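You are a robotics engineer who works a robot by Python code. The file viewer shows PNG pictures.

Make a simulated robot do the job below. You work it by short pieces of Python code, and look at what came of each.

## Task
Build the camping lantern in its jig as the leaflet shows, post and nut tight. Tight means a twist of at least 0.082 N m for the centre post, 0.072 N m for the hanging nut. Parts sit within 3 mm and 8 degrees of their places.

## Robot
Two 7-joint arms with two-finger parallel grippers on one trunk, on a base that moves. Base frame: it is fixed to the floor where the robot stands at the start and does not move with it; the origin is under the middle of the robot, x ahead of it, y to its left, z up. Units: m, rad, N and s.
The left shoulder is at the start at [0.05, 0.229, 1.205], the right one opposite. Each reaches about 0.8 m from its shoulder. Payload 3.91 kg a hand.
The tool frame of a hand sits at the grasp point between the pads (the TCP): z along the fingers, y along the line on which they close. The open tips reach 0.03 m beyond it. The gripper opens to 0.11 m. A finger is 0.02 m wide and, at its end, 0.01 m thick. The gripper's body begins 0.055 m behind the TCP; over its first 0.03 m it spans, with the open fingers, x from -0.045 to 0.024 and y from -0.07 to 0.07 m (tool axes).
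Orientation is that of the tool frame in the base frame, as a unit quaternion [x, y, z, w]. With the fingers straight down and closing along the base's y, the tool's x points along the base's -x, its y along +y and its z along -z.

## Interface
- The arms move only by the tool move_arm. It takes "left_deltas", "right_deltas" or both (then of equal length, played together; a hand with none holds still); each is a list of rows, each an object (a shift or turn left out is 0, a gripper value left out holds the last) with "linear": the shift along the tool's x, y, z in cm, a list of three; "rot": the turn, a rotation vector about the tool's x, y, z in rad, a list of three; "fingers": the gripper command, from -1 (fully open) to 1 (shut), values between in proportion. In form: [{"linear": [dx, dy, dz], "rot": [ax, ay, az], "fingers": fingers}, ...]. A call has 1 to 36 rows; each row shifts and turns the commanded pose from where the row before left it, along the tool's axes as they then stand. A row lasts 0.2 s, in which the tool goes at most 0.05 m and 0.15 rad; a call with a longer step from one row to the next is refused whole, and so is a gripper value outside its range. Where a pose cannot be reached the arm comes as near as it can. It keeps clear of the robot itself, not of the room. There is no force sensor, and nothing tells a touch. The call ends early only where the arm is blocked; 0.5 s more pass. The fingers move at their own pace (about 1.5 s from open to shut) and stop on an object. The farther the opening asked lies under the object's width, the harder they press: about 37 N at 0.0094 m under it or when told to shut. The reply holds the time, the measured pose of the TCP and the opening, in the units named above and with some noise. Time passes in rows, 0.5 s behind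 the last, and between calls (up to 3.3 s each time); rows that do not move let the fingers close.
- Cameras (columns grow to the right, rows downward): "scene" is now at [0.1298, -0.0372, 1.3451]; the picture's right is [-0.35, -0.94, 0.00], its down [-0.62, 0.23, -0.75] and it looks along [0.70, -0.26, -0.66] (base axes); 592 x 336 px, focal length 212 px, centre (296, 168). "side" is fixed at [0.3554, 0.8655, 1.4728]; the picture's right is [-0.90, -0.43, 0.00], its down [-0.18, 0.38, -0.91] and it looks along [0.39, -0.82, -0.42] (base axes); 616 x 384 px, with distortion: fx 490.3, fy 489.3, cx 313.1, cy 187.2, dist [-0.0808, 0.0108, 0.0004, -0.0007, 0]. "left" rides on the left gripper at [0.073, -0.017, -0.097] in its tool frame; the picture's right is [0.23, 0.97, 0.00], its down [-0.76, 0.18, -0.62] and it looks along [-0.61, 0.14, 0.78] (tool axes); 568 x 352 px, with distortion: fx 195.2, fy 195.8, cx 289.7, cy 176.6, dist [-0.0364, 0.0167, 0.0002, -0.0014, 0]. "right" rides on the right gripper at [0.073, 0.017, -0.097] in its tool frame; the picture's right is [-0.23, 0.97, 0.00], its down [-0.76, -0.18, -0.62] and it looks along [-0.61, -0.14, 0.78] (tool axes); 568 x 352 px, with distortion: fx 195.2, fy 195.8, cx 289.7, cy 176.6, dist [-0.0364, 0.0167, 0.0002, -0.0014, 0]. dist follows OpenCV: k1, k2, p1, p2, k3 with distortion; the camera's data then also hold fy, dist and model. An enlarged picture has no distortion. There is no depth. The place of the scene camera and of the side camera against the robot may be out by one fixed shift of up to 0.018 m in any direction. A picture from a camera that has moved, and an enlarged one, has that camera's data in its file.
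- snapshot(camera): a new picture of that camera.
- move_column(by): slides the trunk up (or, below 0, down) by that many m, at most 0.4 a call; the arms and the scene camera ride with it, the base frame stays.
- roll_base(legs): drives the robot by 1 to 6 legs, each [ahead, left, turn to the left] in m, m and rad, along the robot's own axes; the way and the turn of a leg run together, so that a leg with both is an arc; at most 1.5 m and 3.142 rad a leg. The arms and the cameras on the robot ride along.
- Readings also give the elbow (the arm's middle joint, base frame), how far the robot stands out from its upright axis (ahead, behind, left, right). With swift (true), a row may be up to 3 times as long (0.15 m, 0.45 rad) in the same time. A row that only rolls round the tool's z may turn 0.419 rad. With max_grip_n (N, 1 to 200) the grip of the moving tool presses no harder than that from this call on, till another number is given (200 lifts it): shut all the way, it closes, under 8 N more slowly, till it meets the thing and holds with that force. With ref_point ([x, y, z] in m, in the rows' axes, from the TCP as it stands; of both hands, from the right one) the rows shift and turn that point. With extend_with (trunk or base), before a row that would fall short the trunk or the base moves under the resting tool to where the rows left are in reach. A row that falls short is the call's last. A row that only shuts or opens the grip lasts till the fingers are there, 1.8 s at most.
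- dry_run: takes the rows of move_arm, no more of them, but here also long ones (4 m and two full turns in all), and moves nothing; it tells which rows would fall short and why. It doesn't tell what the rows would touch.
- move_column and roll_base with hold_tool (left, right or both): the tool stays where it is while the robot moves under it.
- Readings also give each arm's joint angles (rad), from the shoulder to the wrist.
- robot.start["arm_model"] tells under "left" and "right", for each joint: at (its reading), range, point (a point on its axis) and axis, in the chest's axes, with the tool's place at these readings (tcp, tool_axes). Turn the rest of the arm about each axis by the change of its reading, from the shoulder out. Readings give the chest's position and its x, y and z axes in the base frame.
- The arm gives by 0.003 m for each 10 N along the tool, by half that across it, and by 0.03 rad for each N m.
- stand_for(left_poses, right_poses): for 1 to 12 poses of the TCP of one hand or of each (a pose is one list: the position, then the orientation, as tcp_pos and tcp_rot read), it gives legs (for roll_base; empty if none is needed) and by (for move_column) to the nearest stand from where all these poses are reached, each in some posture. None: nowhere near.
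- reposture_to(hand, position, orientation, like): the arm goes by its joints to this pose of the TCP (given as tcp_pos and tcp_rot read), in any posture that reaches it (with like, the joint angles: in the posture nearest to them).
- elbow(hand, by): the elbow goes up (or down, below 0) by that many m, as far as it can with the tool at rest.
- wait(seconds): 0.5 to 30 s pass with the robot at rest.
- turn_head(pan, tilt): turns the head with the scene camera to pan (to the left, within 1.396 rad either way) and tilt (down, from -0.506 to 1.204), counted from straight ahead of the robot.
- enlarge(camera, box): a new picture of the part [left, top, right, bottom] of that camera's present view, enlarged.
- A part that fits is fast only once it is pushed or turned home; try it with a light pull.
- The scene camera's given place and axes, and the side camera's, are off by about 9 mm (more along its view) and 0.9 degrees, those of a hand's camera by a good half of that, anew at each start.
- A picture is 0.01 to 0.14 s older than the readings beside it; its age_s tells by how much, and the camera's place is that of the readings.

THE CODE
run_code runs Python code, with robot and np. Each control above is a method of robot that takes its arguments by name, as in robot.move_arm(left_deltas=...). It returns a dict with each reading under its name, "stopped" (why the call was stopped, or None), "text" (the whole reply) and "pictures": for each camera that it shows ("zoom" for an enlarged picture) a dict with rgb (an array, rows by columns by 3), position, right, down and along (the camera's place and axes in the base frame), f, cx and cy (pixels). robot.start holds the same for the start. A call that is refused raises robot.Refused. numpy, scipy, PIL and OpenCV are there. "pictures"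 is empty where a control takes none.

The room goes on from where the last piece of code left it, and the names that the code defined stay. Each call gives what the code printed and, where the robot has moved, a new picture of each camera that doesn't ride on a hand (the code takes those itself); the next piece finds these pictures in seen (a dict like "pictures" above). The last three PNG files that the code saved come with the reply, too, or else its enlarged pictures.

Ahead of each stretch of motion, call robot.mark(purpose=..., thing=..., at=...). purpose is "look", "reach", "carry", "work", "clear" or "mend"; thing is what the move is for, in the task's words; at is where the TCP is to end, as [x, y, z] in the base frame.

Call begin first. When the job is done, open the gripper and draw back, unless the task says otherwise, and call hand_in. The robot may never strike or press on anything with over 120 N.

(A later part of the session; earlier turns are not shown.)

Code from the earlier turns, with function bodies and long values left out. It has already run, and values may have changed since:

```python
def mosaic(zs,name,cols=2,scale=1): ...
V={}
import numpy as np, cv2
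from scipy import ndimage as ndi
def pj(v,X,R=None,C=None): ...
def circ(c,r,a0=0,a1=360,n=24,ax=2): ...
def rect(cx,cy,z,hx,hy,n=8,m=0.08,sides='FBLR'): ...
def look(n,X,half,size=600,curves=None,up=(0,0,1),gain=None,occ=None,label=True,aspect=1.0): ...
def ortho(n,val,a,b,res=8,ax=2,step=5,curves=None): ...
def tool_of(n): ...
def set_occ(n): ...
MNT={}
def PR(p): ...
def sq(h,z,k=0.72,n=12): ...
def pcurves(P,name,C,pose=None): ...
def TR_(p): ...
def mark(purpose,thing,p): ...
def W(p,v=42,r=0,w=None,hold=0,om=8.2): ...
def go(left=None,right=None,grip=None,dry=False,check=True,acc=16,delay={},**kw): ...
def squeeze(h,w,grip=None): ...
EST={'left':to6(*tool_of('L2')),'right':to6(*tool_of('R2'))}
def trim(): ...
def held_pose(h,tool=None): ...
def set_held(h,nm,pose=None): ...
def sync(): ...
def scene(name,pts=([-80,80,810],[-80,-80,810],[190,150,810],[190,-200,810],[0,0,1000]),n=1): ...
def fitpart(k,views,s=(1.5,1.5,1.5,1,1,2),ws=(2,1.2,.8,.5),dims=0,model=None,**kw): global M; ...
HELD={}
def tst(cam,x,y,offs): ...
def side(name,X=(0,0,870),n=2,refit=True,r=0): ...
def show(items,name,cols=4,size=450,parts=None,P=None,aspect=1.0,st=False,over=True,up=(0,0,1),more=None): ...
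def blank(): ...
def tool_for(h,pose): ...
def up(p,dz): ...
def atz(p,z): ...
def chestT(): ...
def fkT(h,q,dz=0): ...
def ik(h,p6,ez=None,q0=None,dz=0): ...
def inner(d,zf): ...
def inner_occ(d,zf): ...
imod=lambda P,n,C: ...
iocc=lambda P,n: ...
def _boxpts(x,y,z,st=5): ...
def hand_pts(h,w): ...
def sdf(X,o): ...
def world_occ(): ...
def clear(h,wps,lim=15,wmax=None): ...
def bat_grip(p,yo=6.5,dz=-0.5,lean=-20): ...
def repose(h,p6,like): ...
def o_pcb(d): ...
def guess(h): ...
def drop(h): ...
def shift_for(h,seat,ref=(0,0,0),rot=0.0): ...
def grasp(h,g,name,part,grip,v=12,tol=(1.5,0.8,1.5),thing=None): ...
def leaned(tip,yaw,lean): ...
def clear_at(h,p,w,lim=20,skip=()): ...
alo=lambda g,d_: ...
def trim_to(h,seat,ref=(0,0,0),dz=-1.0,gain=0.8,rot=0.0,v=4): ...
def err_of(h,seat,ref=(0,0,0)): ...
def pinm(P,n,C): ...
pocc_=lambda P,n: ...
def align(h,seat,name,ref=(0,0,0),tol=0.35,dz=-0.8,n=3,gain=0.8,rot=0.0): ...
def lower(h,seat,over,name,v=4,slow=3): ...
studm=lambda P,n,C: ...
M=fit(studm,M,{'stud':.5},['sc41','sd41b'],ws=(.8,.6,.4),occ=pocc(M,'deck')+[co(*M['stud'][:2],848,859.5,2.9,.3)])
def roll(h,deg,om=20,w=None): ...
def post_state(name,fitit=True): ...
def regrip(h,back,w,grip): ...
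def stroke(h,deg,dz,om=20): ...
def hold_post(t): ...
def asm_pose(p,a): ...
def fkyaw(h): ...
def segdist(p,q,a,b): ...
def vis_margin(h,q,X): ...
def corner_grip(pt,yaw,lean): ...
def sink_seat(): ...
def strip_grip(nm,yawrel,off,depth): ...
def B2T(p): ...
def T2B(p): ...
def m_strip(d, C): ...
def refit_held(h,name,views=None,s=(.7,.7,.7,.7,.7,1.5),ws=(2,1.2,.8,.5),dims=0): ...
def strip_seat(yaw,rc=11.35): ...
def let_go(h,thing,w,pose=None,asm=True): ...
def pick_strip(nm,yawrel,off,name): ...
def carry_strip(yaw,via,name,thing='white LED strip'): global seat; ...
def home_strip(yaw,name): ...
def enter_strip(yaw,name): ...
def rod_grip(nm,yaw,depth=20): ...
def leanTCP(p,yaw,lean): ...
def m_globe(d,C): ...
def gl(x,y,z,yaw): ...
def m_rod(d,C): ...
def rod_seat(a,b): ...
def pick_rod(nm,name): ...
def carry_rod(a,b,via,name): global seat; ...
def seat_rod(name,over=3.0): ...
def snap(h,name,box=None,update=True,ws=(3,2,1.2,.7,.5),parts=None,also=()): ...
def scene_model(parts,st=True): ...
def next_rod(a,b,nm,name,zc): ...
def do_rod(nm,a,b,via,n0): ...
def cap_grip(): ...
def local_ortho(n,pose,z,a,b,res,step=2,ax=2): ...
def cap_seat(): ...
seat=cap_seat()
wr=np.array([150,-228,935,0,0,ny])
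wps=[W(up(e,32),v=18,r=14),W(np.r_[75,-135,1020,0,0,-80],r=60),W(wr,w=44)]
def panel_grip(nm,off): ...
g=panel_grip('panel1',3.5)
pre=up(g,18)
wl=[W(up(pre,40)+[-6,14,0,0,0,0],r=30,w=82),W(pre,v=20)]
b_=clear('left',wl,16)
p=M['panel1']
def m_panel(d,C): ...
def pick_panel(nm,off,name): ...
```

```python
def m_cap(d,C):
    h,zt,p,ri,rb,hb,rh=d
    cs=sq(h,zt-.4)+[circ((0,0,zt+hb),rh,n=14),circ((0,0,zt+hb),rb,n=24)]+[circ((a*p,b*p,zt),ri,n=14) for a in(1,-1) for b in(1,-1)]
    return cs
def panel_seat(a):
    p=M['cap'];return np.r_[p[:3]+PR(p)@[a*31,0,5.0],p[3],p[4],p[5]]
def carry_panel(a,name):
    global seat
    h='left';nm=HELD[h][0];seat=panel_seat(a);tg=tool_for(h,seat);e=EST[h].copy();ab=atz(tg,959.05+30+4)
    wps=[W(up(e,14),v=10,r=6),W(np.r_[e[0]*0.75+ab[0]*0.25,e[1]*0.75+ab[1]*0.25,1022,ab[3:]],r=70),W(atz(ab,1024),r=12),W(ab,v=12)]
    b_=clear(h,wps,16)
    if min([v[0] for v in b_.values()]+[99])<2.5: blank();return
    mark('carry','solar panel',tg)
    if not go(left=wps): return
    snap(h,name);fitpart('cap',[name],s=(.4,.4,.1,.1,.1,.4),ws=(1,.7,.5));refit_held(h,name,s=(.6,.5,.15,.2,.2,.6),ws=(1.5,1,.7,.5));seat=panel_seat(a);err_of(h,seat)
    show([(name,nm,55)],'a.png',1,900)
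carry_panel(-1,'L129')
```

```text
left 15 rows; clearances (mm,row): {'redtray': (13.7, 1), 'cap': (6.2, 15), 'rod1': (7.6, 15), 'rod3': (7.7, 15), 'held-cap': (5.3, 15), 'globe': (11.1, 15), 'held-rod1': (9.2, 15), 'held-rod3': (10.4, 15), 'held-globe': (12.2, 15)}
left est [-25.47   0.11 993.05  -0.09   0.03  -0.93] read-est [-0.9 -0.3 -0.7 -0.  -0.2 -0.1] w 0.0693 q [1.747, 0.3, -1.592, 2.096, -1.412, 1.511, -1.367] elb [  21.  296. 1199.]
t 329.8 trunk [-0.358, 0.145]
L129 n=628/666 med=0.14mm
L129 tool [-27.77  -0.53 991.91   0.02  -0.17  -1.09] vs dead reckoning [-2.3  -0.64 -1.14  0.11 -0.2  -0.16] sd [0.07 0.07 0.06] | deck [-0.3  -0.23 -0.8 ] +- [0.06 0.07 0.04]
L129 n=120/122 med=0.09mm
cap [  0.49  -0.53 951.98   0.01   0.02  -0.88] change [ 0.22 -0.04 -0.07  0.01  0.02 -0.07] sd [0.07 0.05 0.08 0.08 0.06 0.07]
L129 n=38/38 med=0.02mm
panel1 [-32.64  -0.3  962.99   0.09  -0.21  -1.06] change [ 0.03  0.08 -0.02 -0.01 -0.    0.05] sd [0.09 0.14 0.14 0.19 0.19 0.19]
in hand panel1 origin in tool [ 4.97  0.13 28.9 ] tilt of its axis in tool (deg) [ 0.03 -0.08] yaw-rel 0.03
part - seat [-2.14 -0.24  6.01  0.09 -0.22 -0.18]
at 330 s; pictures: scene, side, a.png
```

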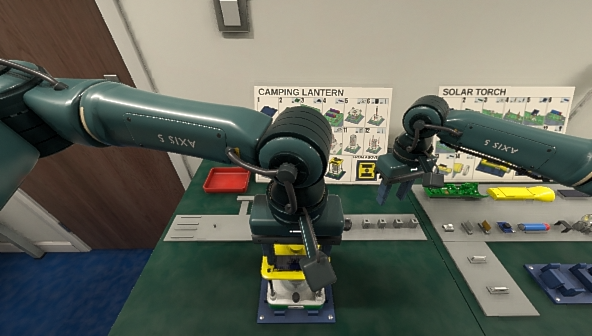

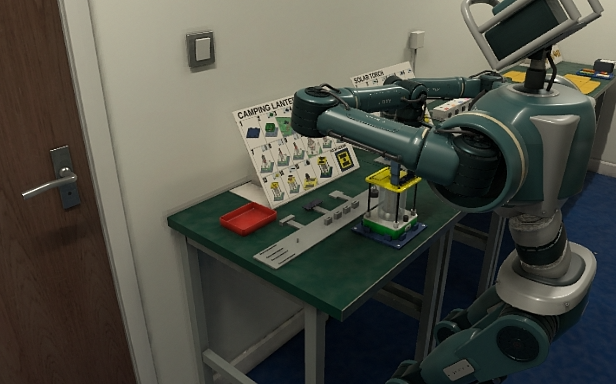

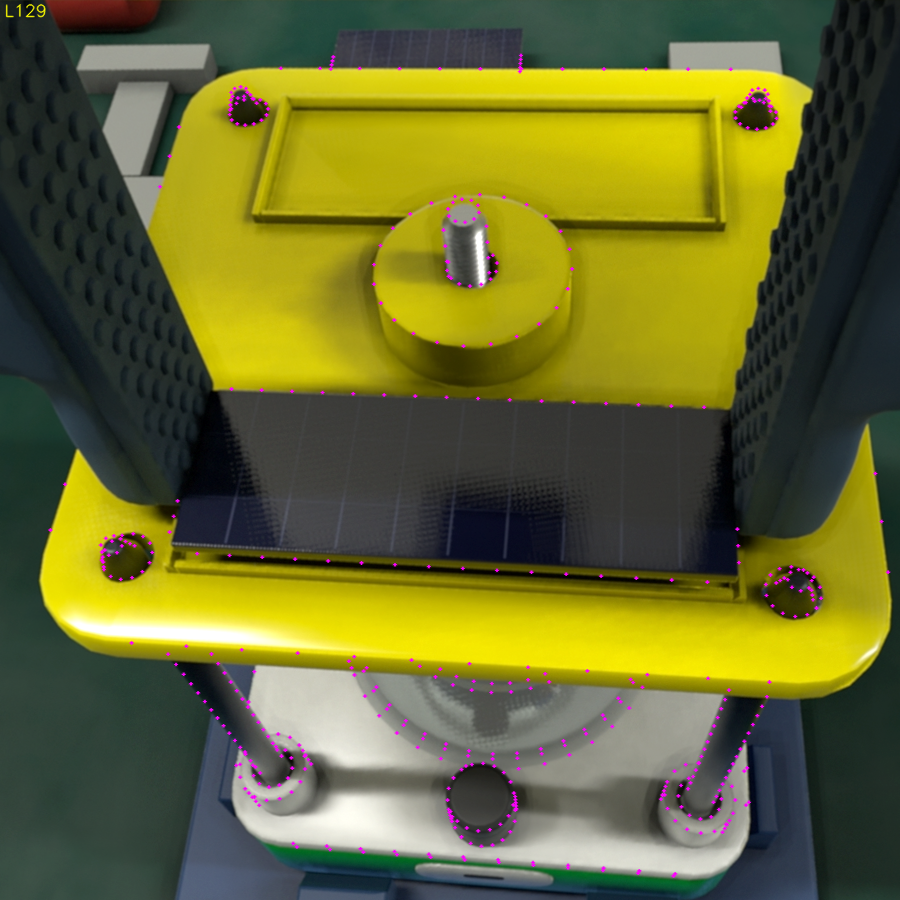

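```python
def panel_view(name,a):
    global seat
    h='left';snap(h,name);fitpart('cap',[name],s=(.3,.3,.05,.05,.05,.3),ws=(1,.7,.5));seat=panel_seat(a);d=err_of(h,seat);print('tips above rim %.2f'%(EST[h][2]-30-M['cap'][2]-7));return d
t=trim_to('left',seat,(0,0,0),dz=-1.8,gain=0.8)
go(left=[W(t,v=3)]);d=panel_view('L130',-1)
p=M['panel1'];mosaic([look('L130',p[:3]+[-12,y_,0],10,600,curves=lambda C:pcurves(M,'panel1',C),up=(1,0,0))['rgb'] for y_ in(30,-30)]+[look('L130',p[:3]+[12,0,0],10,600,curves=lambda C:pcurves(M,'panel1',C),up=(1,0,0))['rgb']],'a.png',3)
```

```text
left est [-26.05  -0.34 990.11   0.02  -0.17  -1.09] read-est [ 1.2  1.8  0.6 -0.1  0.   0.1] w 0.0693 q [1.744, 0.305, -1.597, 2.093, -1.417, 1.511, -1.374] elb [  19.  296. 1195.]
t 330.4 trunk [-0.358, 0.145]
L130 n=618/650 med=0.13mm
L130 tool [-24.92   0.38 990.11  -0.    -0.13  -1.02] vs dead reckoning [ 1.14  0.72  0.   -0.02  0.04  0.07] sd [0.07 0.07 0.05] | deck [-0.23 -0.17 -0.76] +- [0.06 0.07 0.04]
L130 n=118/119 med=0.08mm
cap [  0.66  -0.5  951.96   0.01   0.02  -0.85] change [ 0.09 -0.02 -0.01  0.01 -0.   -0.01] sd [0.05 0.05 0.05 0.05 0.04 0.06]
part - seat [ 0.52  0.64  4.22  0.06 -0.18 -0.15]
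tips above rim 1.15
at 330 s; pictures: scene, side, a.png
```

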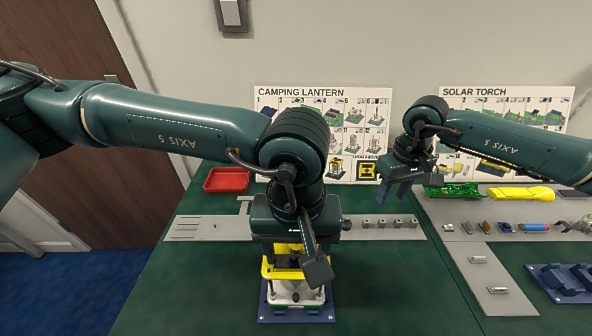

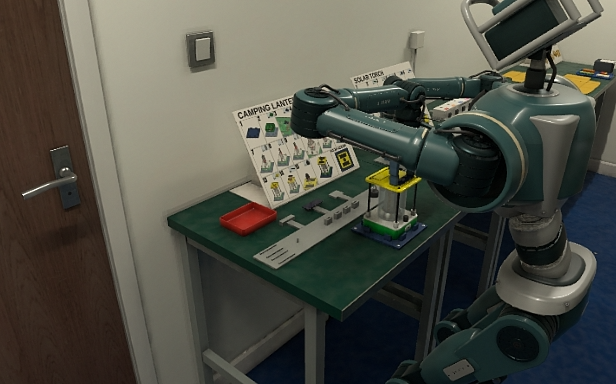

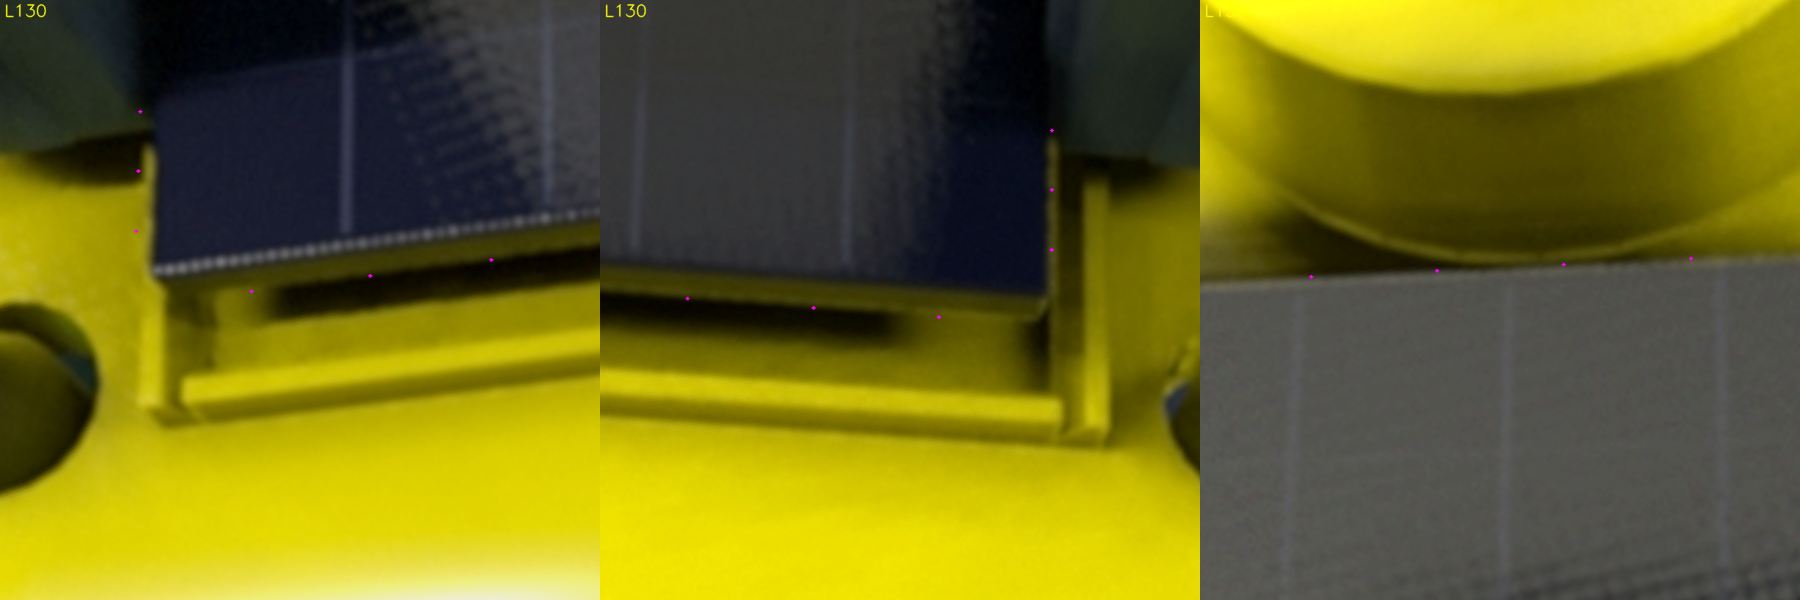

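```python
side('sd130',(0,0,940))
p=M['panel1'].copy()
def grid_lines(n,p,x=-6):
    v=V[n];ys=np.arange(-38,38,0.02);X=np.stack([np.full_like(ys,x),ys,np.full_like(ys,2.)],1)@PR(p).T+p[:3];pr=0
    for dx in np.linspace(-2,2,9):
        uv=pj(v,X+PR(p)@[dx,0,0]).astype(np.float32);pr=pr+cv2.remap(v['rgb'].astype(np.float32),uv[None,:,0],uv[None,:,1],cv2.INTER_CUBIC)[0].mean(1)
    r=ndi.gaussian_filter1d(pr,5)-ndi.gaussian_filter1d(pr,30);o=[]
    for y0 in np.arange(-28,29,7):
        m=np.abs(ys-y0)<1.5;o.append(ys[m][r[m].argmax()])
    o=np.array(o);k=np.polyfit(np.arange(-4,5),o,1);return o.round(2),k.round(4)
print('in hand',grid_lines('L130',p))
print('on stand',grid_lines('L128',np.array([236.75,150.18,816.93,0,0,-0.12])),grid_lines('L127',np.array([236.75,150.18,816.93,0,0,-0.12])))
print('gripped',grid_lines('L128g',held_pose('left',tool_of('L128g'))))
print(grid_lines('R88',np.array([236.75,150.18,816.93,0,0,-0.12]),6),grid_lines('R83',M['panel2'],0))
show([('sd130',[-31,20,962],30),('sd130',[-31,-20,962],30)],'a.png',2,800)
```

```text
sd130 n=572/615 med=0.15mm
sd130 [-0.01 -0.02  0.05 -0.04 -0.29 -0.04]
in hand (array([-28.12, -21.14, -14.18,  -7.24,  -0.3 ,   6.64,  13.6 ,  20.56,  27.5 ]), array([ 6.9503, -0.2978]))
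on stand (array([-28.1 , -21.08, -14.08,  -7.1 ,  -0.12,   6.86,  13.86,  20.84,  27.84]), array([ 6.9893, -0.12  ])) (array([-28.04, -21.02, -14.04,  -7.06,  -0.06,   6.9 ,  13.9 ,  20.9 ,  27.88]), array([ 6.988 , -0.0711]))
gripped (array([-28.12, -21.14, -14.18,  -7.24,  -0.3 ,   6.64,  13.6 ,  20.54,  27.5 ]), array([ 6.9493, -0.3   ]))
(array([-27.06, -20.54, -13.16,  -7.2 ,  -0.24,   6.8 ,  13.74,  20.82,  27.78]), array([6.854 , 0.1044])) (array([-28.18, -20.94, -13.64,  -8.  ,  -0.88,   6.6 ,  15.08,  20.84,  27.82]), array([ 7.023 , -0.1444]))
at 330 s; pictures: a.png
```

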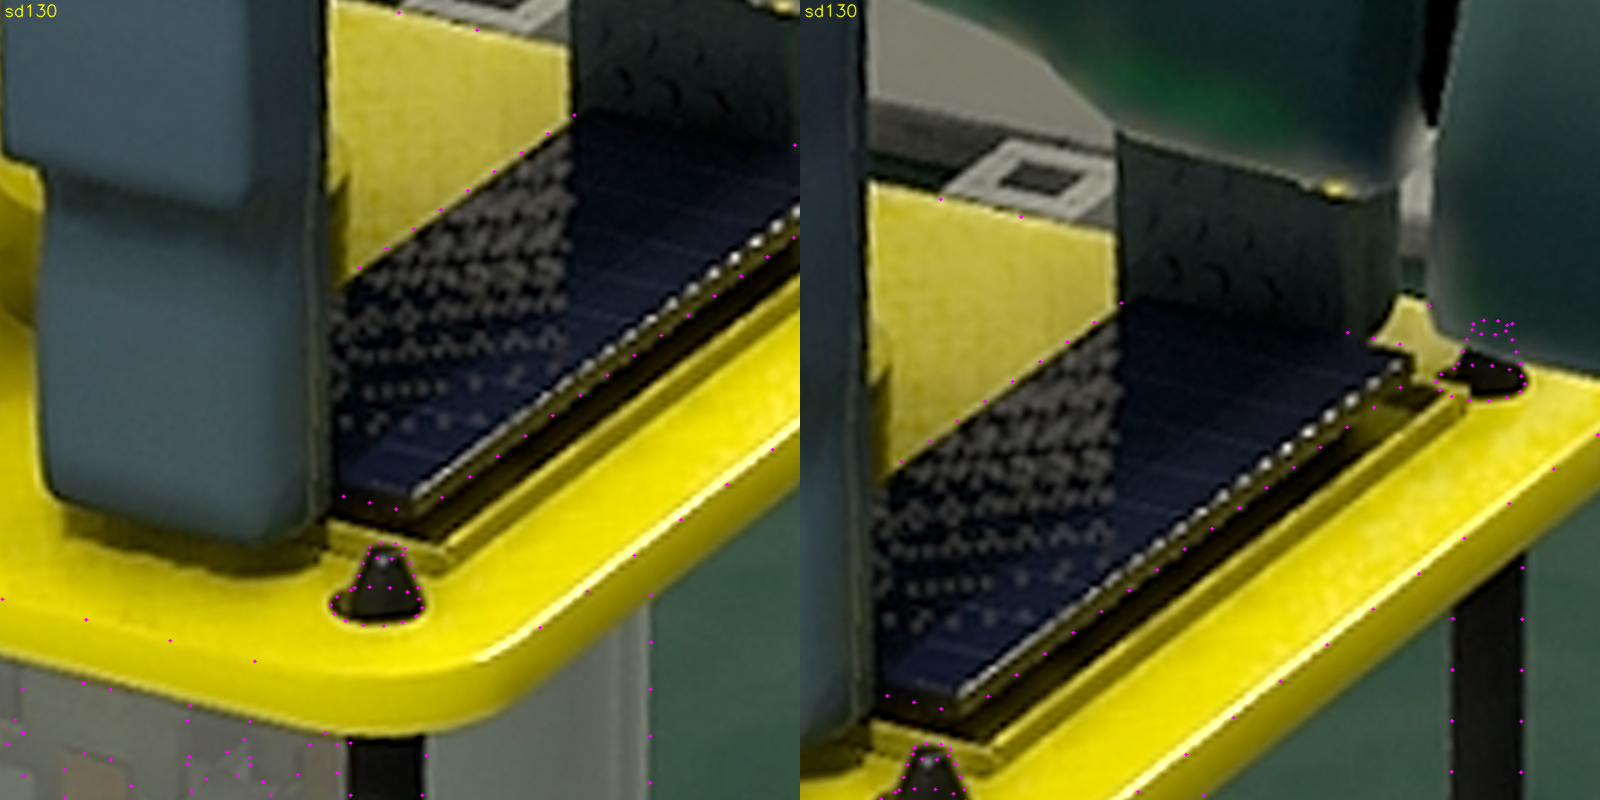

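```python
HELD['left'][2][:]=[4.52,-0.06,29.7];sync();d=err_of('left',seat)
e=EST['left'].copy();go(left=[W(e+[-0.45,-0.15,-1.1,0,0,0],v=2)]);d=panel_view('L131',-1);print(grid_lines('L131',M['panel1'])[1])
p=M['panel1'];mosaic([look('L131',p[:3]+[-12,y_,0],10,600,curves=lambda C:pcurves(M,'panel1',C),up=(1,0,0))['rgb'] for y_ in(30,-30)]+[look('L131',p[:3]+[12,0,0],10,600,curves=lambda C:pcurves(M,'panel1',C),up=(1,0,0))['rgb']],'a.png',3)
```

```text
part - seat [ 0.97  0.44  3.43  0.06 -0.18 -0.15]
left est [-25.37   0.23 989.01  -0.    -0.13  -1.02] read-est [-0.4 -0.2  0.3 -0.1  0.1 -0.1] w 0.0693 q [1.742, 0.302, -1.597, 2.091, -1.419, 1.51, -1.374] elb [  17.  296. 1193.]
t 330.8 trunk [-0.358, 0.145]
L131 n=618/648 med=0.12mm
L131 tool [-24.95  -0.07 989.57   0.02  -0.12  -1.06] vs dead reckoning [ 0.42 -0.3   0.56  0.02  0.01 -0.04] sd [0.06 0.07 0.06] | deck [-0.21 -0.14 -0.75] +- [0.06 0.07 0.04]
L131 n=121/122 med=0.09mm
cap [  0.7   -0.5  951.98   0.02  -0.02  -0.82] change [ 0.02 -0.03  0.01  0.   -0.04  0.02] sd [0.05 0.05 0.05 0.05 0.04 0.06]
part - seat [ 0.89  0.02  2.89  0.08 -0.14 -0.21]
tips above rim 0.59
[ 6.9983 -0.0067]
at 331 s; pictures: scene, side, a.png
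```

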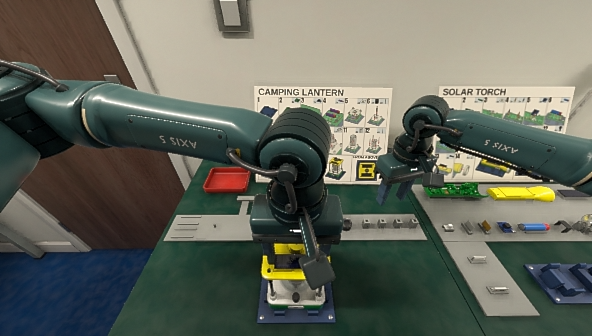

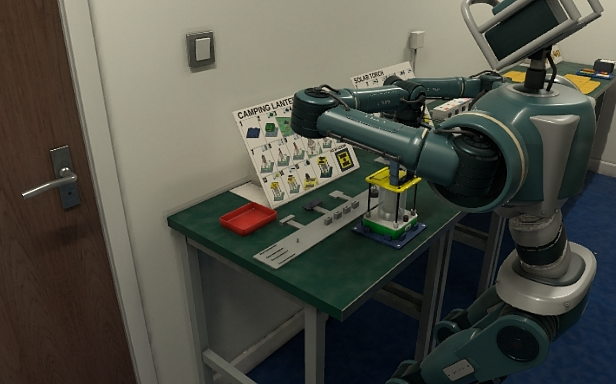

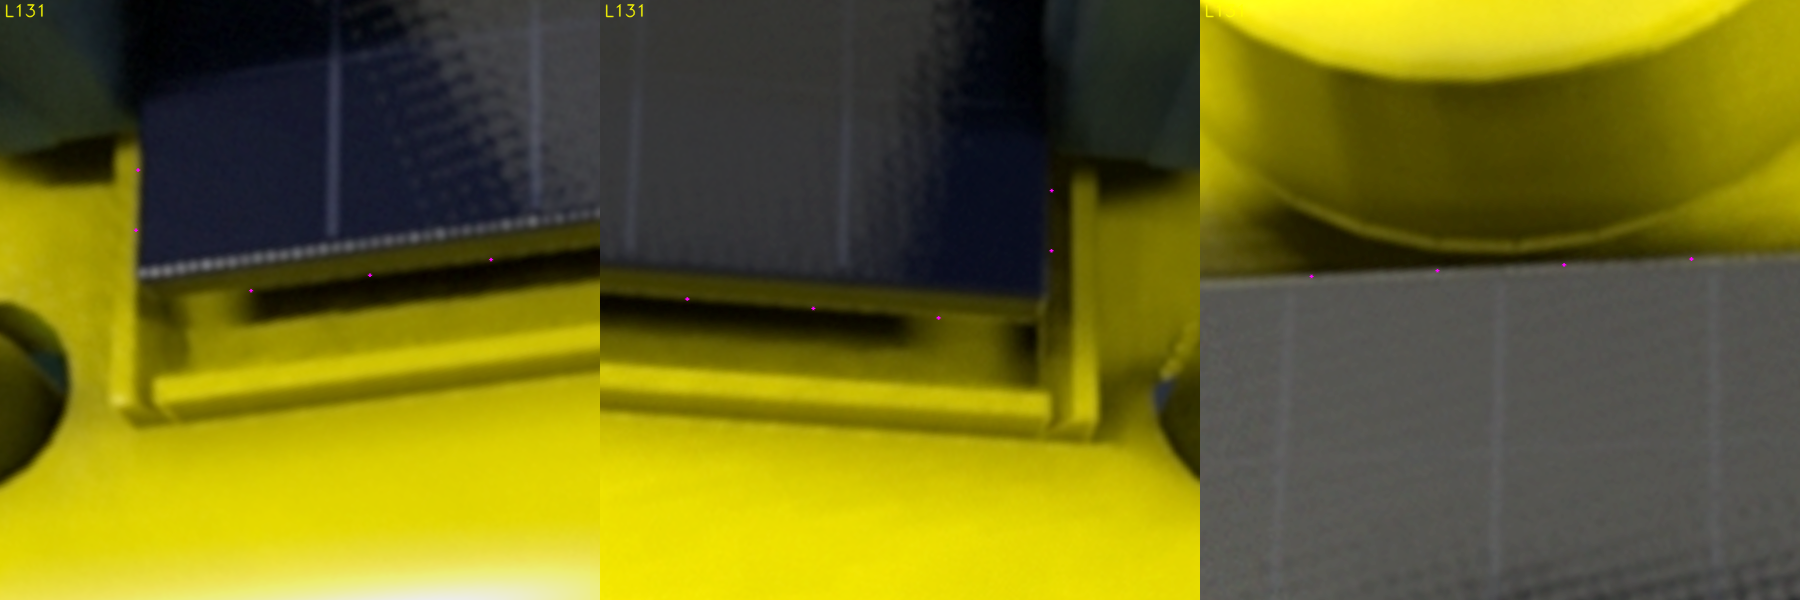

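```python
e=EST['left'].copy();go(left=[W(e+[-0.5,0,-0.3,0,0,0],v=2)]);d=panel_view('L132',-1);blank()
```

```text
left est [-25.45  -0.07 989.27   0.02  -0.12  -1.06] read-est [-1.7 -0.   0.7 -0.1 -0.  -0.1] w 0.0693 q [1.744, 0.302, -1.597, 2.094, -1.421, 1.51, -1.37] elb [  19.  297. 1195.]
t 331.1 trunk [-0.358, 0.145]
L132 n=612/644 med=0.12mm
L132 tool [-25.22  -0.23 989.88   0.02  -0.1   -1.04] vs dead reckoning [ 0.23 -0.16  0.61  0.    0.02  0.02] sd [0.07 0.07 0.05] | deck [-0.12 -0.13 -0.83] +- [0.06 0.07 0.04]
L132 n=120/122 med=0.10mm
cap [  0.64  -0.52 952.01   0.02  -0.07  -0.79] change [-0.15 -0.03  0.03  0.   -0.05  0.11] sd [0.05 0.05 0.05 0.05 0.04 0.06]
part - seat [ 0.67 -0.11  3.2   0.08 -0.06 -0.22]
tips above rim 0.87
at 331 s; pictures: scene, side, a.png
```

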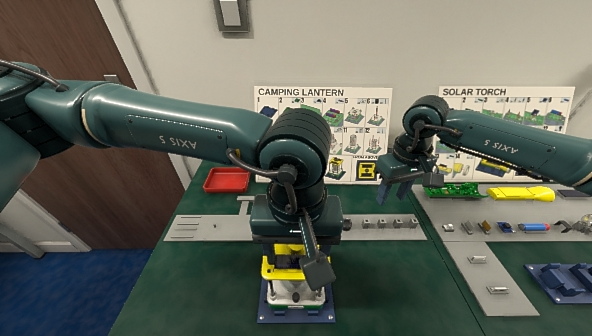

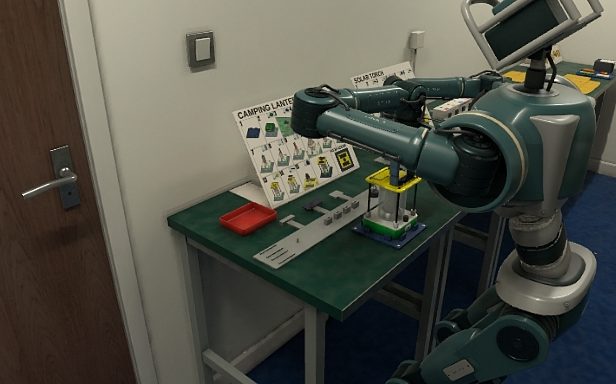

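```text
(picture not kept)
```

```python
e=let_go('left','solar panel',75,panel_seat(-1))
snap('left','L133');side('sd133',(0,0,940));fitpart('cap',['L133'],s=(.3,.3,.05,.05,.05,.3),ws=(1,.7,.5));M['panel1']=panel_seat(-1);print(grid_lines('L133',M['panel1'])[1],grid_lines('L133',M['panel1'],8)[1])
show([('L133','panel1',50),('sd133',[-31,0,960],45)],'a.png',2,850,over=False)
```

```text
left est [-25.22  -0.23 989.88   0.02  -0.1   -1.04] read-est [-1.8  0.1  0.5  0.  -0.2 -0.1] w 0.0751 q [1.744, 0.3, -1.599, 2.096, -1.421, 1.51, -1.365] elb [  21.  295. 1198.]
t 331.7 trunk [-0.358, 0.145]
L133 n=629/693 med=0.14mm
L133 tool [-26.27  -0.37 989.82   0.12  -0.11  -1.07] vs dead reckoning [-1.04 -0.14 -0.06  0.1  -0.02 -0.03] sd [0.07 0.07 0.06] | deck [-0.07 -0.11 -0.89] +- [0.06 0.07 0.04]
sd133 n=616/654 med=0.15mm
sd133 [ 0.18  0.1  -0.14  0.12 -0.14  0.09]
L133 n=116/121 med=0.12mm
cap [  0.23   0.09 952.03   0.01  -0.1   -0.73] change [-0.45  0.6   0.02 -0.01 -0.04  0.12] sd [0.06 0.05 0.05 0.05 0.04 0.07]
[ 7.018  -0.1511] [ 7.022  -0.1311]
at 332 s; pictures: scene, side, a.png
```

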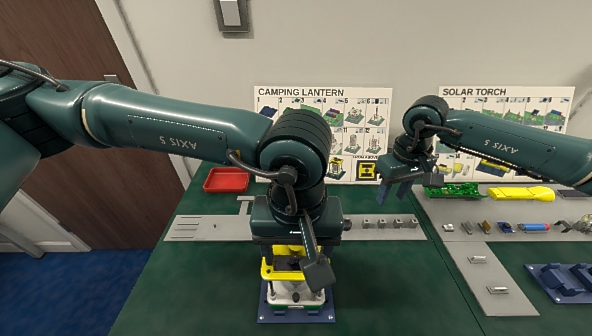

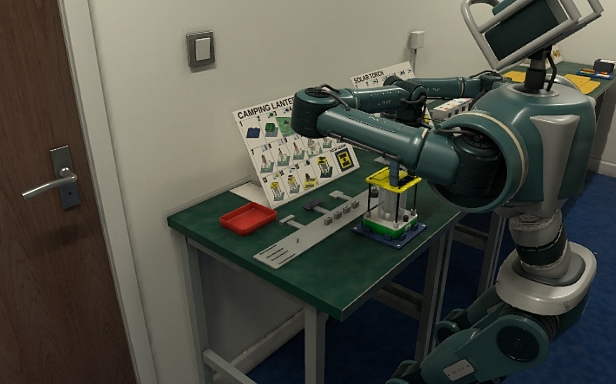

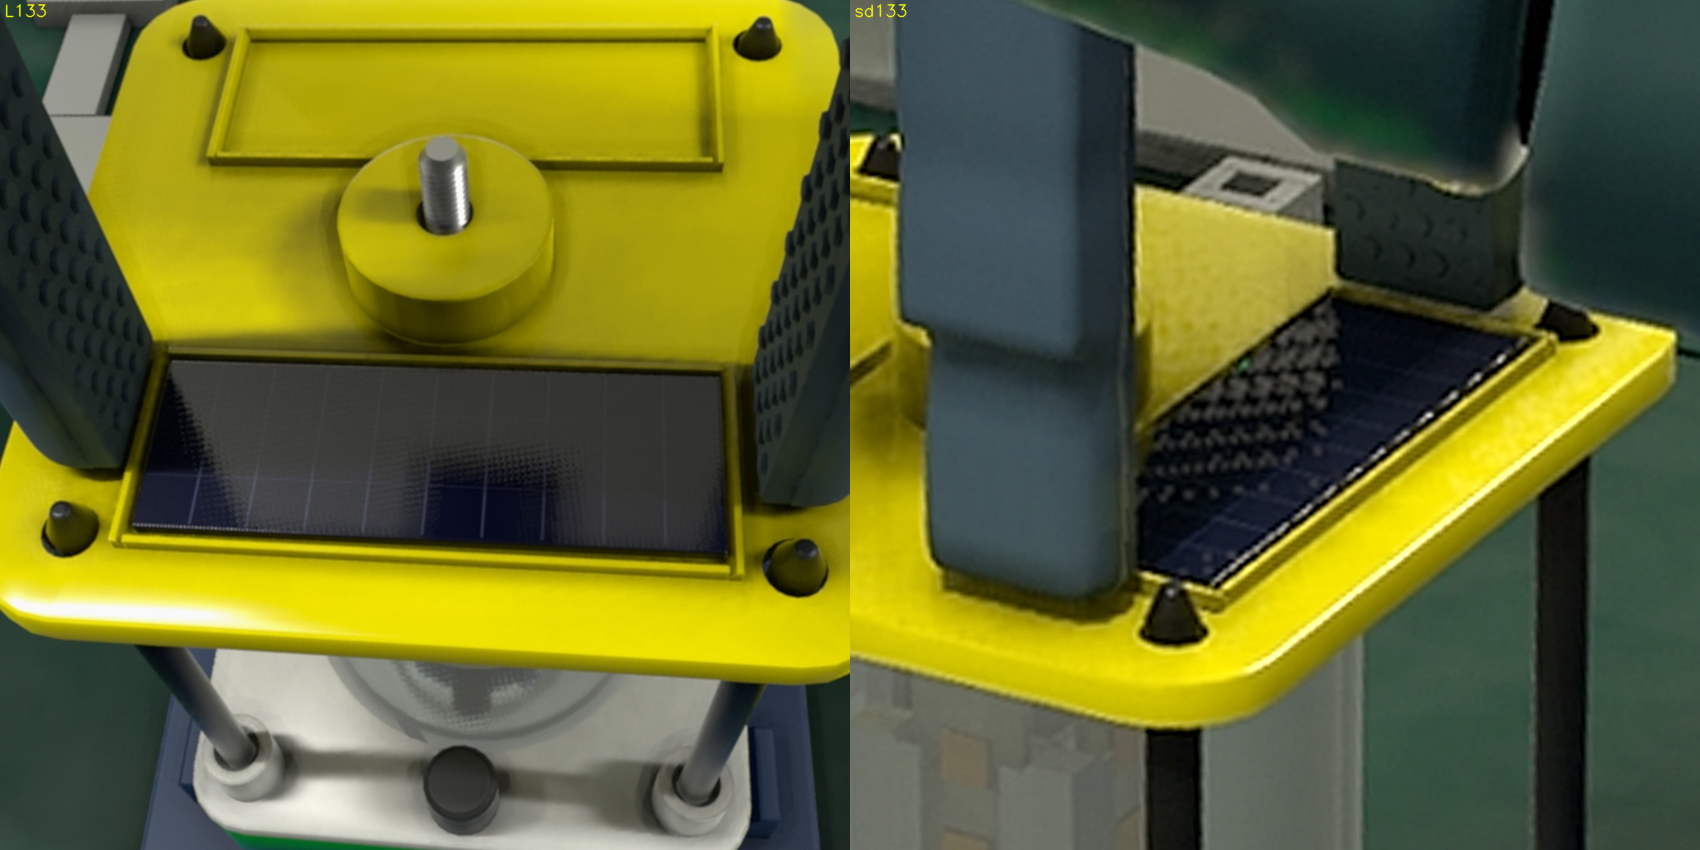

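```python
g=panel_grip('panel2',-4.5);pre=up(g,18);e=EST['left'].copy()
wl=[W(up(e,34),v=16,r=16),W(np.r_[170,30,1015,0,0,0],r=70,w=82),W(up(pre,30),r=15),W(pre,v=18)]
b_=clear('left',wl,16)
if min([v[0] for v in b_.values()]+[99])>2.5:
    mark('reach','solar panel',g);go(left=wl);snap('left','L134');side('sd134',(237,40,818),refit=False)
    print(grid_lines('L134',M['panel2'])[1]);fitpart('panel2',['L134','sd127'],s=(.4,.4,.1,.01,.01,.4),ws=(1,.7,.5));print(grid_lines('L134',M['panel2'])[1])
    show([('L134','panel2',55)],'a.png',1,700)
```

```text
left 13 rows; clearances (mm,row): {'cap': (13.3, 1), 'rod1': (13.5, 1), 'rod3': (13.2, 1), 'panel1': (11.5, 1)}
left est [232.53  40.17 864.33   0.     0.    -0.06] read-est [ 1.1  1.3 -0.4 -0.   0.1 -0. ] w 0.0824 q [1.464, 0.161, -1.702, 1.021, -1.583, 1.389, -2.271] elb [  30.  254. 1109.]
t 334.7 trunk [-0.358, 0.145]
L134 n=91/94 med=0.03mm
L134 tool [234.15  40.6  864.01   0.06   0.2   -0.07] vs dead reckoning [ 1.62  0.44 -0.32  0.06  0.2  -0.01] sd [0.06 0.07 0.16] | deck [-0.07 -0.11 -0.89] +- [0.5 0.5 0.3]
[ 7.0093 -0.0222]
L134 n=52/52 med=0.05mm  sd127 n=52/52 med=0.10mm
panel2 [236.95  40.17 816.76   0.    -0.    -0.08] change [-0.08 -0.    0.04  0.   -0.   -0.01] sd [0.08 0.06 0.08 0.01 0.01 0.15]
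[ 7.0063 -0.0311]
at 335 s; pictures: scene, side, a.png
```

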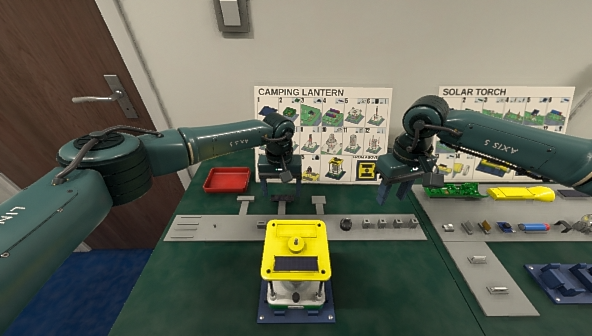

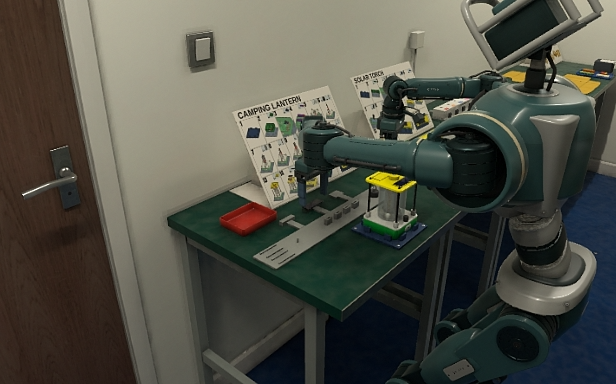

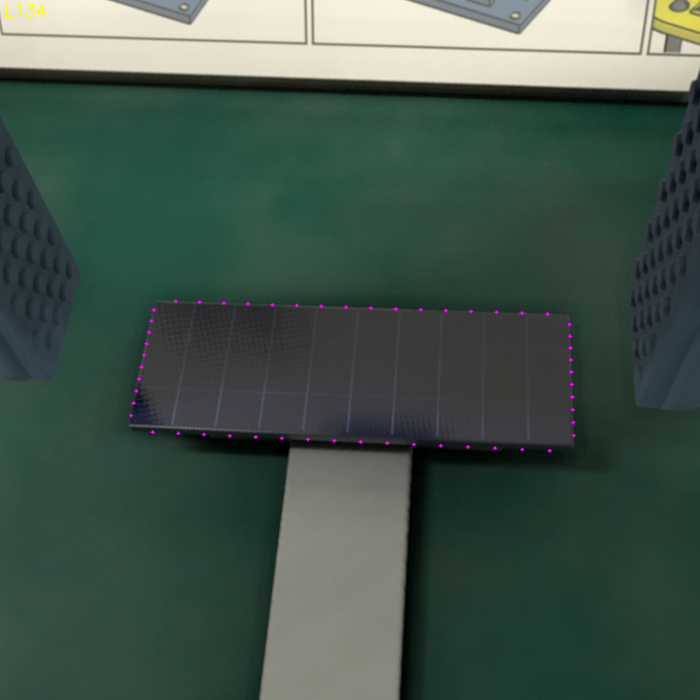

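```python
def panel_inhand(name):
    h='left';nm=HELD[h][0];sync()
    for i in range(2):
        o,k=grid_lines(name,M[nm],x=-4);p=M[nm].copy();C_=V[name]['C'];top=p[:3]+PR(p)@[0,k[1],2]
        top=C_+(top-C_)*7.0/k[0];p[:3]=top-PR(p)@[0,0,2];M[nm]=p
        fitpart(nm,[name],s=(.5,.01,.01,.05,.05,.5),ws=(1,.7,.5))
    print(grid_lines(name,M[nm],x=-4)[1]);set_held(h,nm)
nm='panel2';h='left';g=panel_grip(nm,-4.8);g[2]-=0.2
go(left=[W(g,v=8)]);snap(h,'L135');d=EST[h]-g;print('tips below the underside: %.2f'%(M[nm][2]-(EST[h][2]-30)),d.round(2))
if -1<d[2]<0.6 and abs(d[1])<1.5 and abs(d[0])<1.8:
    squeeze(h,0,grip=12);set_held(h,nm);HELD[h][2][1]=0
    snap(h,'L135g');panel_inhand('L135g')
    show([('L135',nm,50),('L135g',nm,50)],'a.png',2,700)
else: blank()
```

```text
left est [232.15  40.17 846.16   0.     0.    -0.08] read-est [0.4 1.  0.5 0.  0.  0.1] w 0.0824 q [1.436, 0.155, -1.714, 1.011, -1.599, 1.361, -2.269] elb [  25.  250. 1100.]
t 335.6 trunk [-0.358, 0.145]
L135 n=91/91 med=0.03mm
L135 tool [231.79  39.83 846.32   0.1    0.1   -0.06] vs dead reckoning [-0.36 -0.34  0.16  0.1   0.1   0.02] sd [0.07 0.06 0.14] | deck [-0.07 -0.11 -0.89] +- [0.5 0.5 0.3]
tips below the underside: 0.44 [-0.36 -0.34  0.16  0.1   0.1   0.02]
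left width 0.0695 t 336.9
in hand panel2 origin in tool [-5.21  0.29 29.55] tilt of its axis in tool (deg) [0.1 0.1] yaw-rel -0.02
L135g n=36/36 med=0.02mm
L135g tool [231.32  40.15 845.8    0.06  -0.55  -0.05] vs dead reckoning [-0.47  0.32 -0.52 -0.04 -0.64  0.01] sd [0.13 1.5  0.5 ] | deck [-0.07 -0.11 -0.89] +- [0.5 0.5 0.3]
L135g n=35/35 med=0.03mm
panel2 [236.91  40.09 816.56  -0.03  -0.64  -0.14] change [ 0.27  0.    0.    0.    0.   -0.07] sd [0.06 0.01 0.01 0.05 0.05 0.17]
L135g n=35/35 med=0.03mm
panel2 [236.9   40.08 816.58  -0.03  -0.64  -0.14] change [ 0.  0.  0.  0.  0. -0.] sd [0.06 0.01 0.01 0.05 0.05 0.17]
[7. 0.]
in hand panel2 origin in tool [-5.3  -0.09 29.27] tilt of its axis in tool (deg) [0.09 0.09] yaw-rel -0.09
at 337 s; pictures: scene, side, a.png
```

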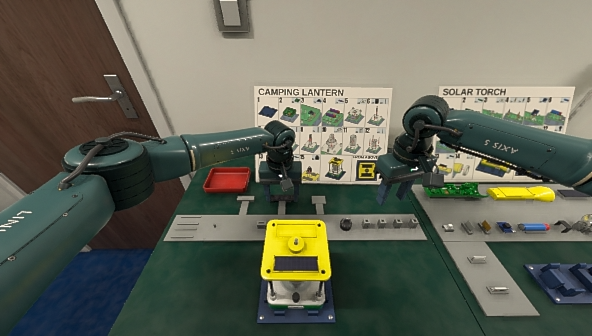

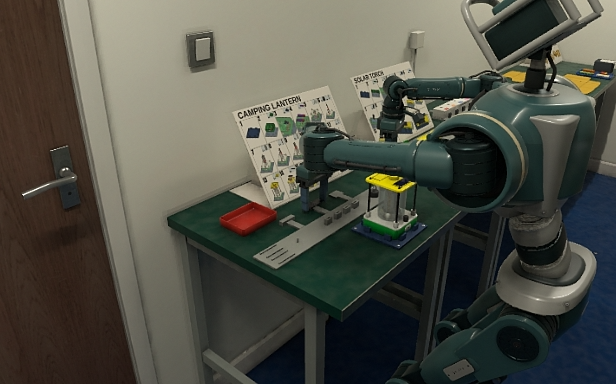

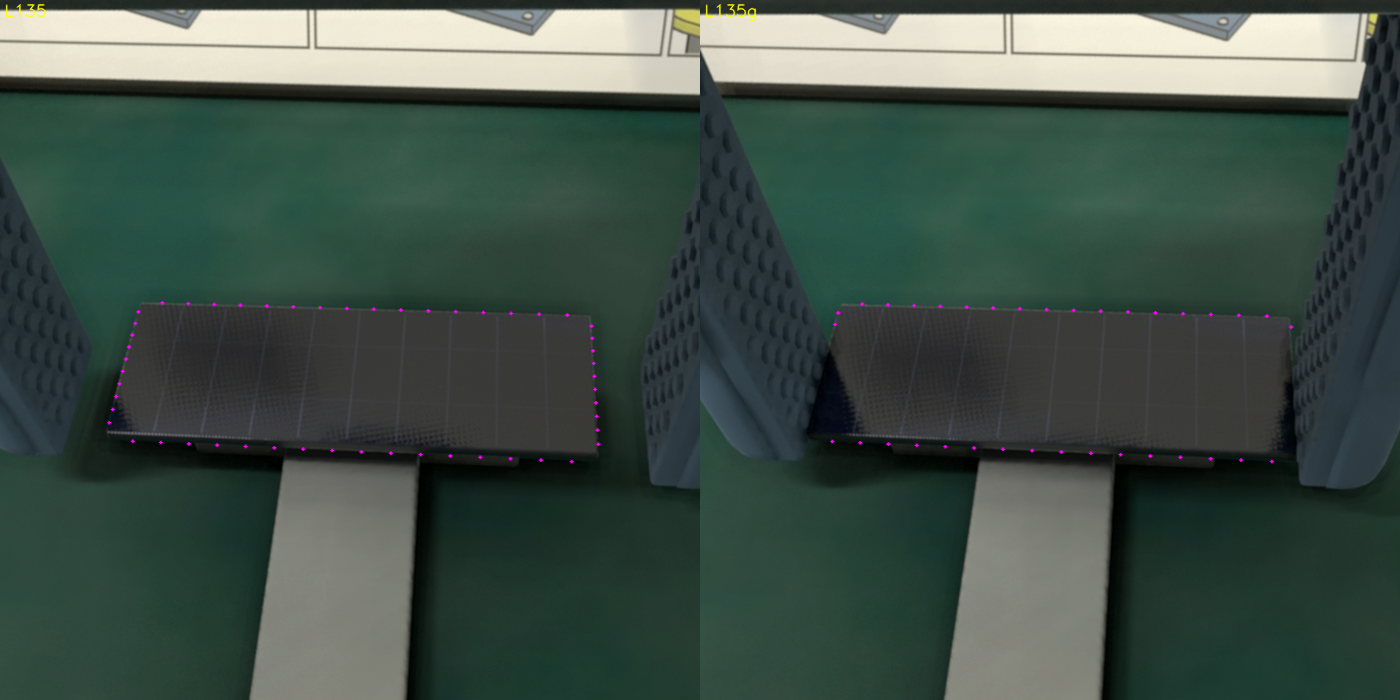

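```python
EST['left']=V['L135']['tool'].copy();sync()
h='left';nm='panel2';seat=panel_seat(1);tg=tool_for(h,seat);e=EST[h].copy();ab=atz(tg,959.05+30+5)
wl=[W(up(e,14),v=10,r=6),W(np.r_[e[0]*0.72+ab[0]*0.28,e[1]*0.72+ab[1]*0.28,1016,ab[3:]],r=70),W(atz(ab,1014)+[4,0,0,0,0,0],r=10),W(ab,v=10)]
b_=clear(h,wl,16)
if min([v[0] for v in b_.values()]+[99])>2.5:
    mark('carry','solar panel',tg)
    if go(left=wl):
        d=panel_view('L136',1);panel_inhand('L136');d=err_of(h,seat);show([('L136',nm,55)],'a.png',1,900)
```

```text
left 12 rows; clearances (mm,row): {'cap': (7.2, 12), 'rod2': (8.2, 12), 'rod4': (7.9, 12), 'held-cap': (5.3, 12), 'globe': (12.1, 12), 'held-rod2': (9.2, 12), 'held-rod4': (11.0, 12), 'held-globe': (12.8, 12)}
left est [ 25.91  -0.2  994.05   0.1   -0.01  -0.63] read-est [-2.1  0.2 -1.5 -0.2 -0.3  0.2] w 0.0695 q [1.745, 0.314, -1.607, 1.937, -1.415, 1.527, -1.531] elb [  20.  299. 1191.]
t 339.7 trunk [-0.358, 0.145]
L136 n=355/379 med=0.08mm
L136 tool [ 24.73   0.1  992.3    0.02  -0.26  -0.52] vs dead reckoning [-1.19  0.31 -1.75 -0.08 -0.25  0.11] sd [0.11 0.11 0.06] | deck [-0.42  0.07 -0.82] +- [0.12 0.11 0.06]
L136 n=103/103 med=0.11mm
cap [ -0.44   0.36 952.03   0.    -0.08  -0.8 ] change [-0.34  0.08  0.   -0.    0.02 -0.14] sd [0.04 0.05 0.05 0.05 0.05 0.07]
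part - seat [-0.39  0.04  5.97 -0.08 -0.27  0.18]
tips above rim 3.27
L136 n=35/35 med=0.12mm
panel2 [ 30.02  -0.02 963.05  -0.08  -0.35  -0.57] change [-0.14  0.   -0.    0.    0.01  0.05] sd [0.07 0.01 0.01 0.05 0.05 0.18]
L136 n=35/35 med=0.11mm
panel2 [ 30.02  -0.01 963.03  -0.08  -0.34  -0.55] change [-0.01  0.   -0.    0.    0.01  0.02] sd [0.07 0.01 0.01 0.05 0.05 0.18]
[ 7.0007 -0.0022]
in hand panel2 origin in tool [-5.16 -0.08 29.29] tilt of its axis in tool (deg) [0.08 0.09] yaw-rel -0.03
part - seat [-0.53  0.06  5.96 -0.08 -0.25  0.25]
at 340 s; pictures: scene, side, a.png
```

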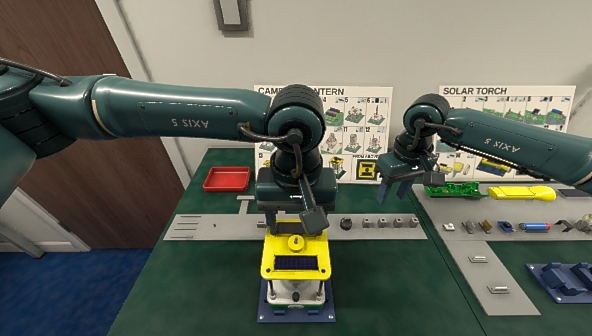

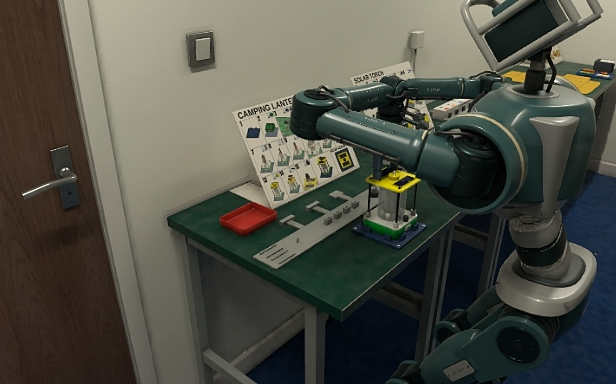

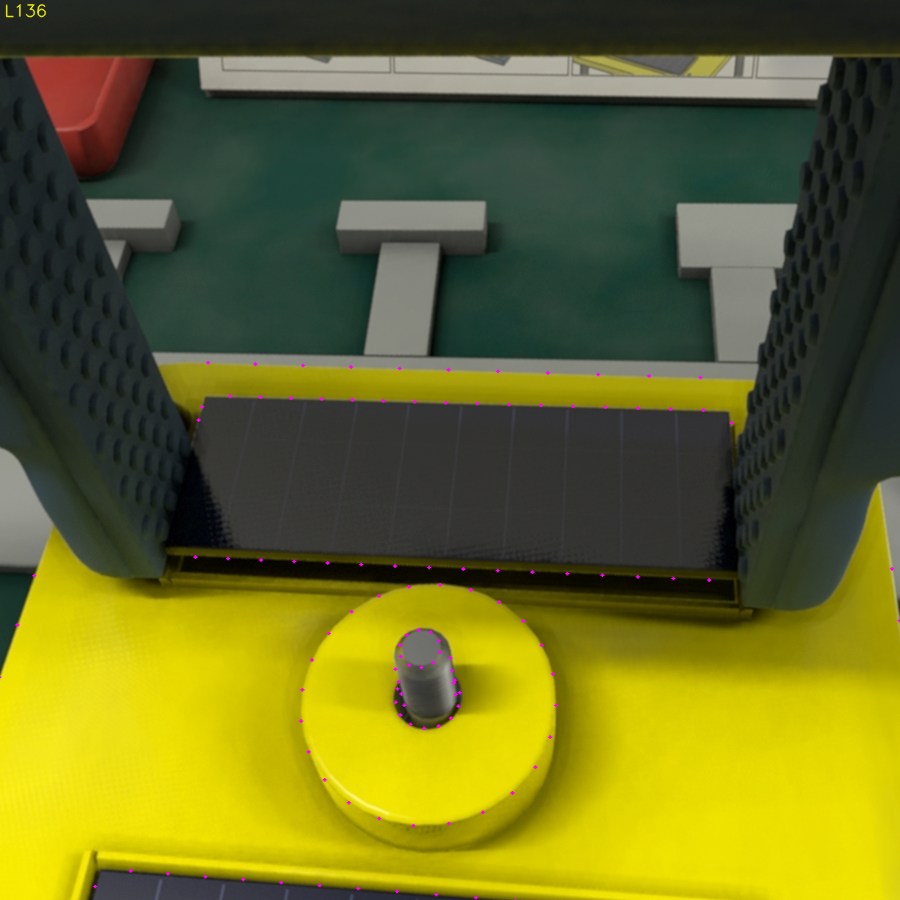

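```python
e=EST['left'].copy();go(left=[W(e+[0.15,0,-2.1,0,0,0],v=2.5)]);d=panel_view('L137',1)
if abs(d[0])<0.85 and abs(d[1])<0.75:
    e=let_go('left','solar panel',75,panel_seat(1))
    snap('left','L138');side('sd138',(0,0,940));fitpart('cap',['L138'],s=(.3,.3,.05,.05,.05,.3),ws=(1,.7,.5));M['panel2']=panel_seat(1);M['panel1']=panel_seat(-1);print(grid_lines('L138',M['panel2'])[1],grid_lines('L138',M['panel2'],8)[1])
    show([('L138','panel2',50),('sd138',[20,0,960],55)],'a.png',2,850,over=False)
else: blank()
```

```text
left est [ 24.88   0.1  990.2    0.02  -0.26  -0.52] read-est [-1.3  1.4  0.3 -0.1 -0.1  0.1] w 0.0695 q [1.742, 0.314, -1.611, 1.937, -1.421, 1.524, -1.531] elb [  19.  296. 1187.]
t 340.2 trunk [-0.358, 0.145]
L137 n=369/382 med=0.07mm
L137 tool [ 24.61   0.16 990.18   0.01  -0.25  -0.54] vs dead reckoning [-0.27  0.06 -0.02 -0.    0.01 -0.02] sd [0.11 0.1  0.06] | deck [-0.44  0.04 -0.83] +- [0.11 0.11 0.05]
L137 n=103/103 med=0.11mm
cap [ -0.58   0.34 952.03  -0.    -0.06  -0.88] change [-0.11  0.02  0.   -0.    0.02 -0.08] sd [0.04 0.05 0.04 0.05 0.05 0.07]
part - seat [-0.51  0.18  3.85 -0.08 -0.26  0.32]
tips above rim 1.15
left est [ 24.61   0.16 990.18   0.01  -0.25  -0.54] read-est [-0.5  1.2  0.3 -0.1 -0.1  0.1] w 0.0754 q [1.74, 0.314, -1.611, 1.936, -1.421, 1.524, -1.532] elb [  19.  296. 1187.]
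t 340.8 trunk [-0.358, 0.145]
L138 n=422/437 med=0.08mm
L138 tool [ 25.21   0.16 990.08   0.02  -0.25  -0.52] vs dead reckoning [ 0.6   0.   -0.09  0.01  0.    0.02] sd [0.1  0.11 0.05] | deck [-0.35  0.04 -0.82] +- [0.1  0.11 0.05]
sd138 n=692/743 med=0.16mm
sd138 [-0.09 -0.05 -0.03 -0.02 -0.2  -0.09]
L138 n=107/108 med=0.13mm
cap [ -0.58   0.3  952.01  -0.    -0.04  -1.  ] change [-0.08 -0.04 -0.01 -0.    0.02 -0.13] sd [0.04 0.04 0.04 0.05 0.05 0.07]
[7.0003 0.1556] [6.9963 0.2644]
at 341 s; pictures: scene, side, a.png
```

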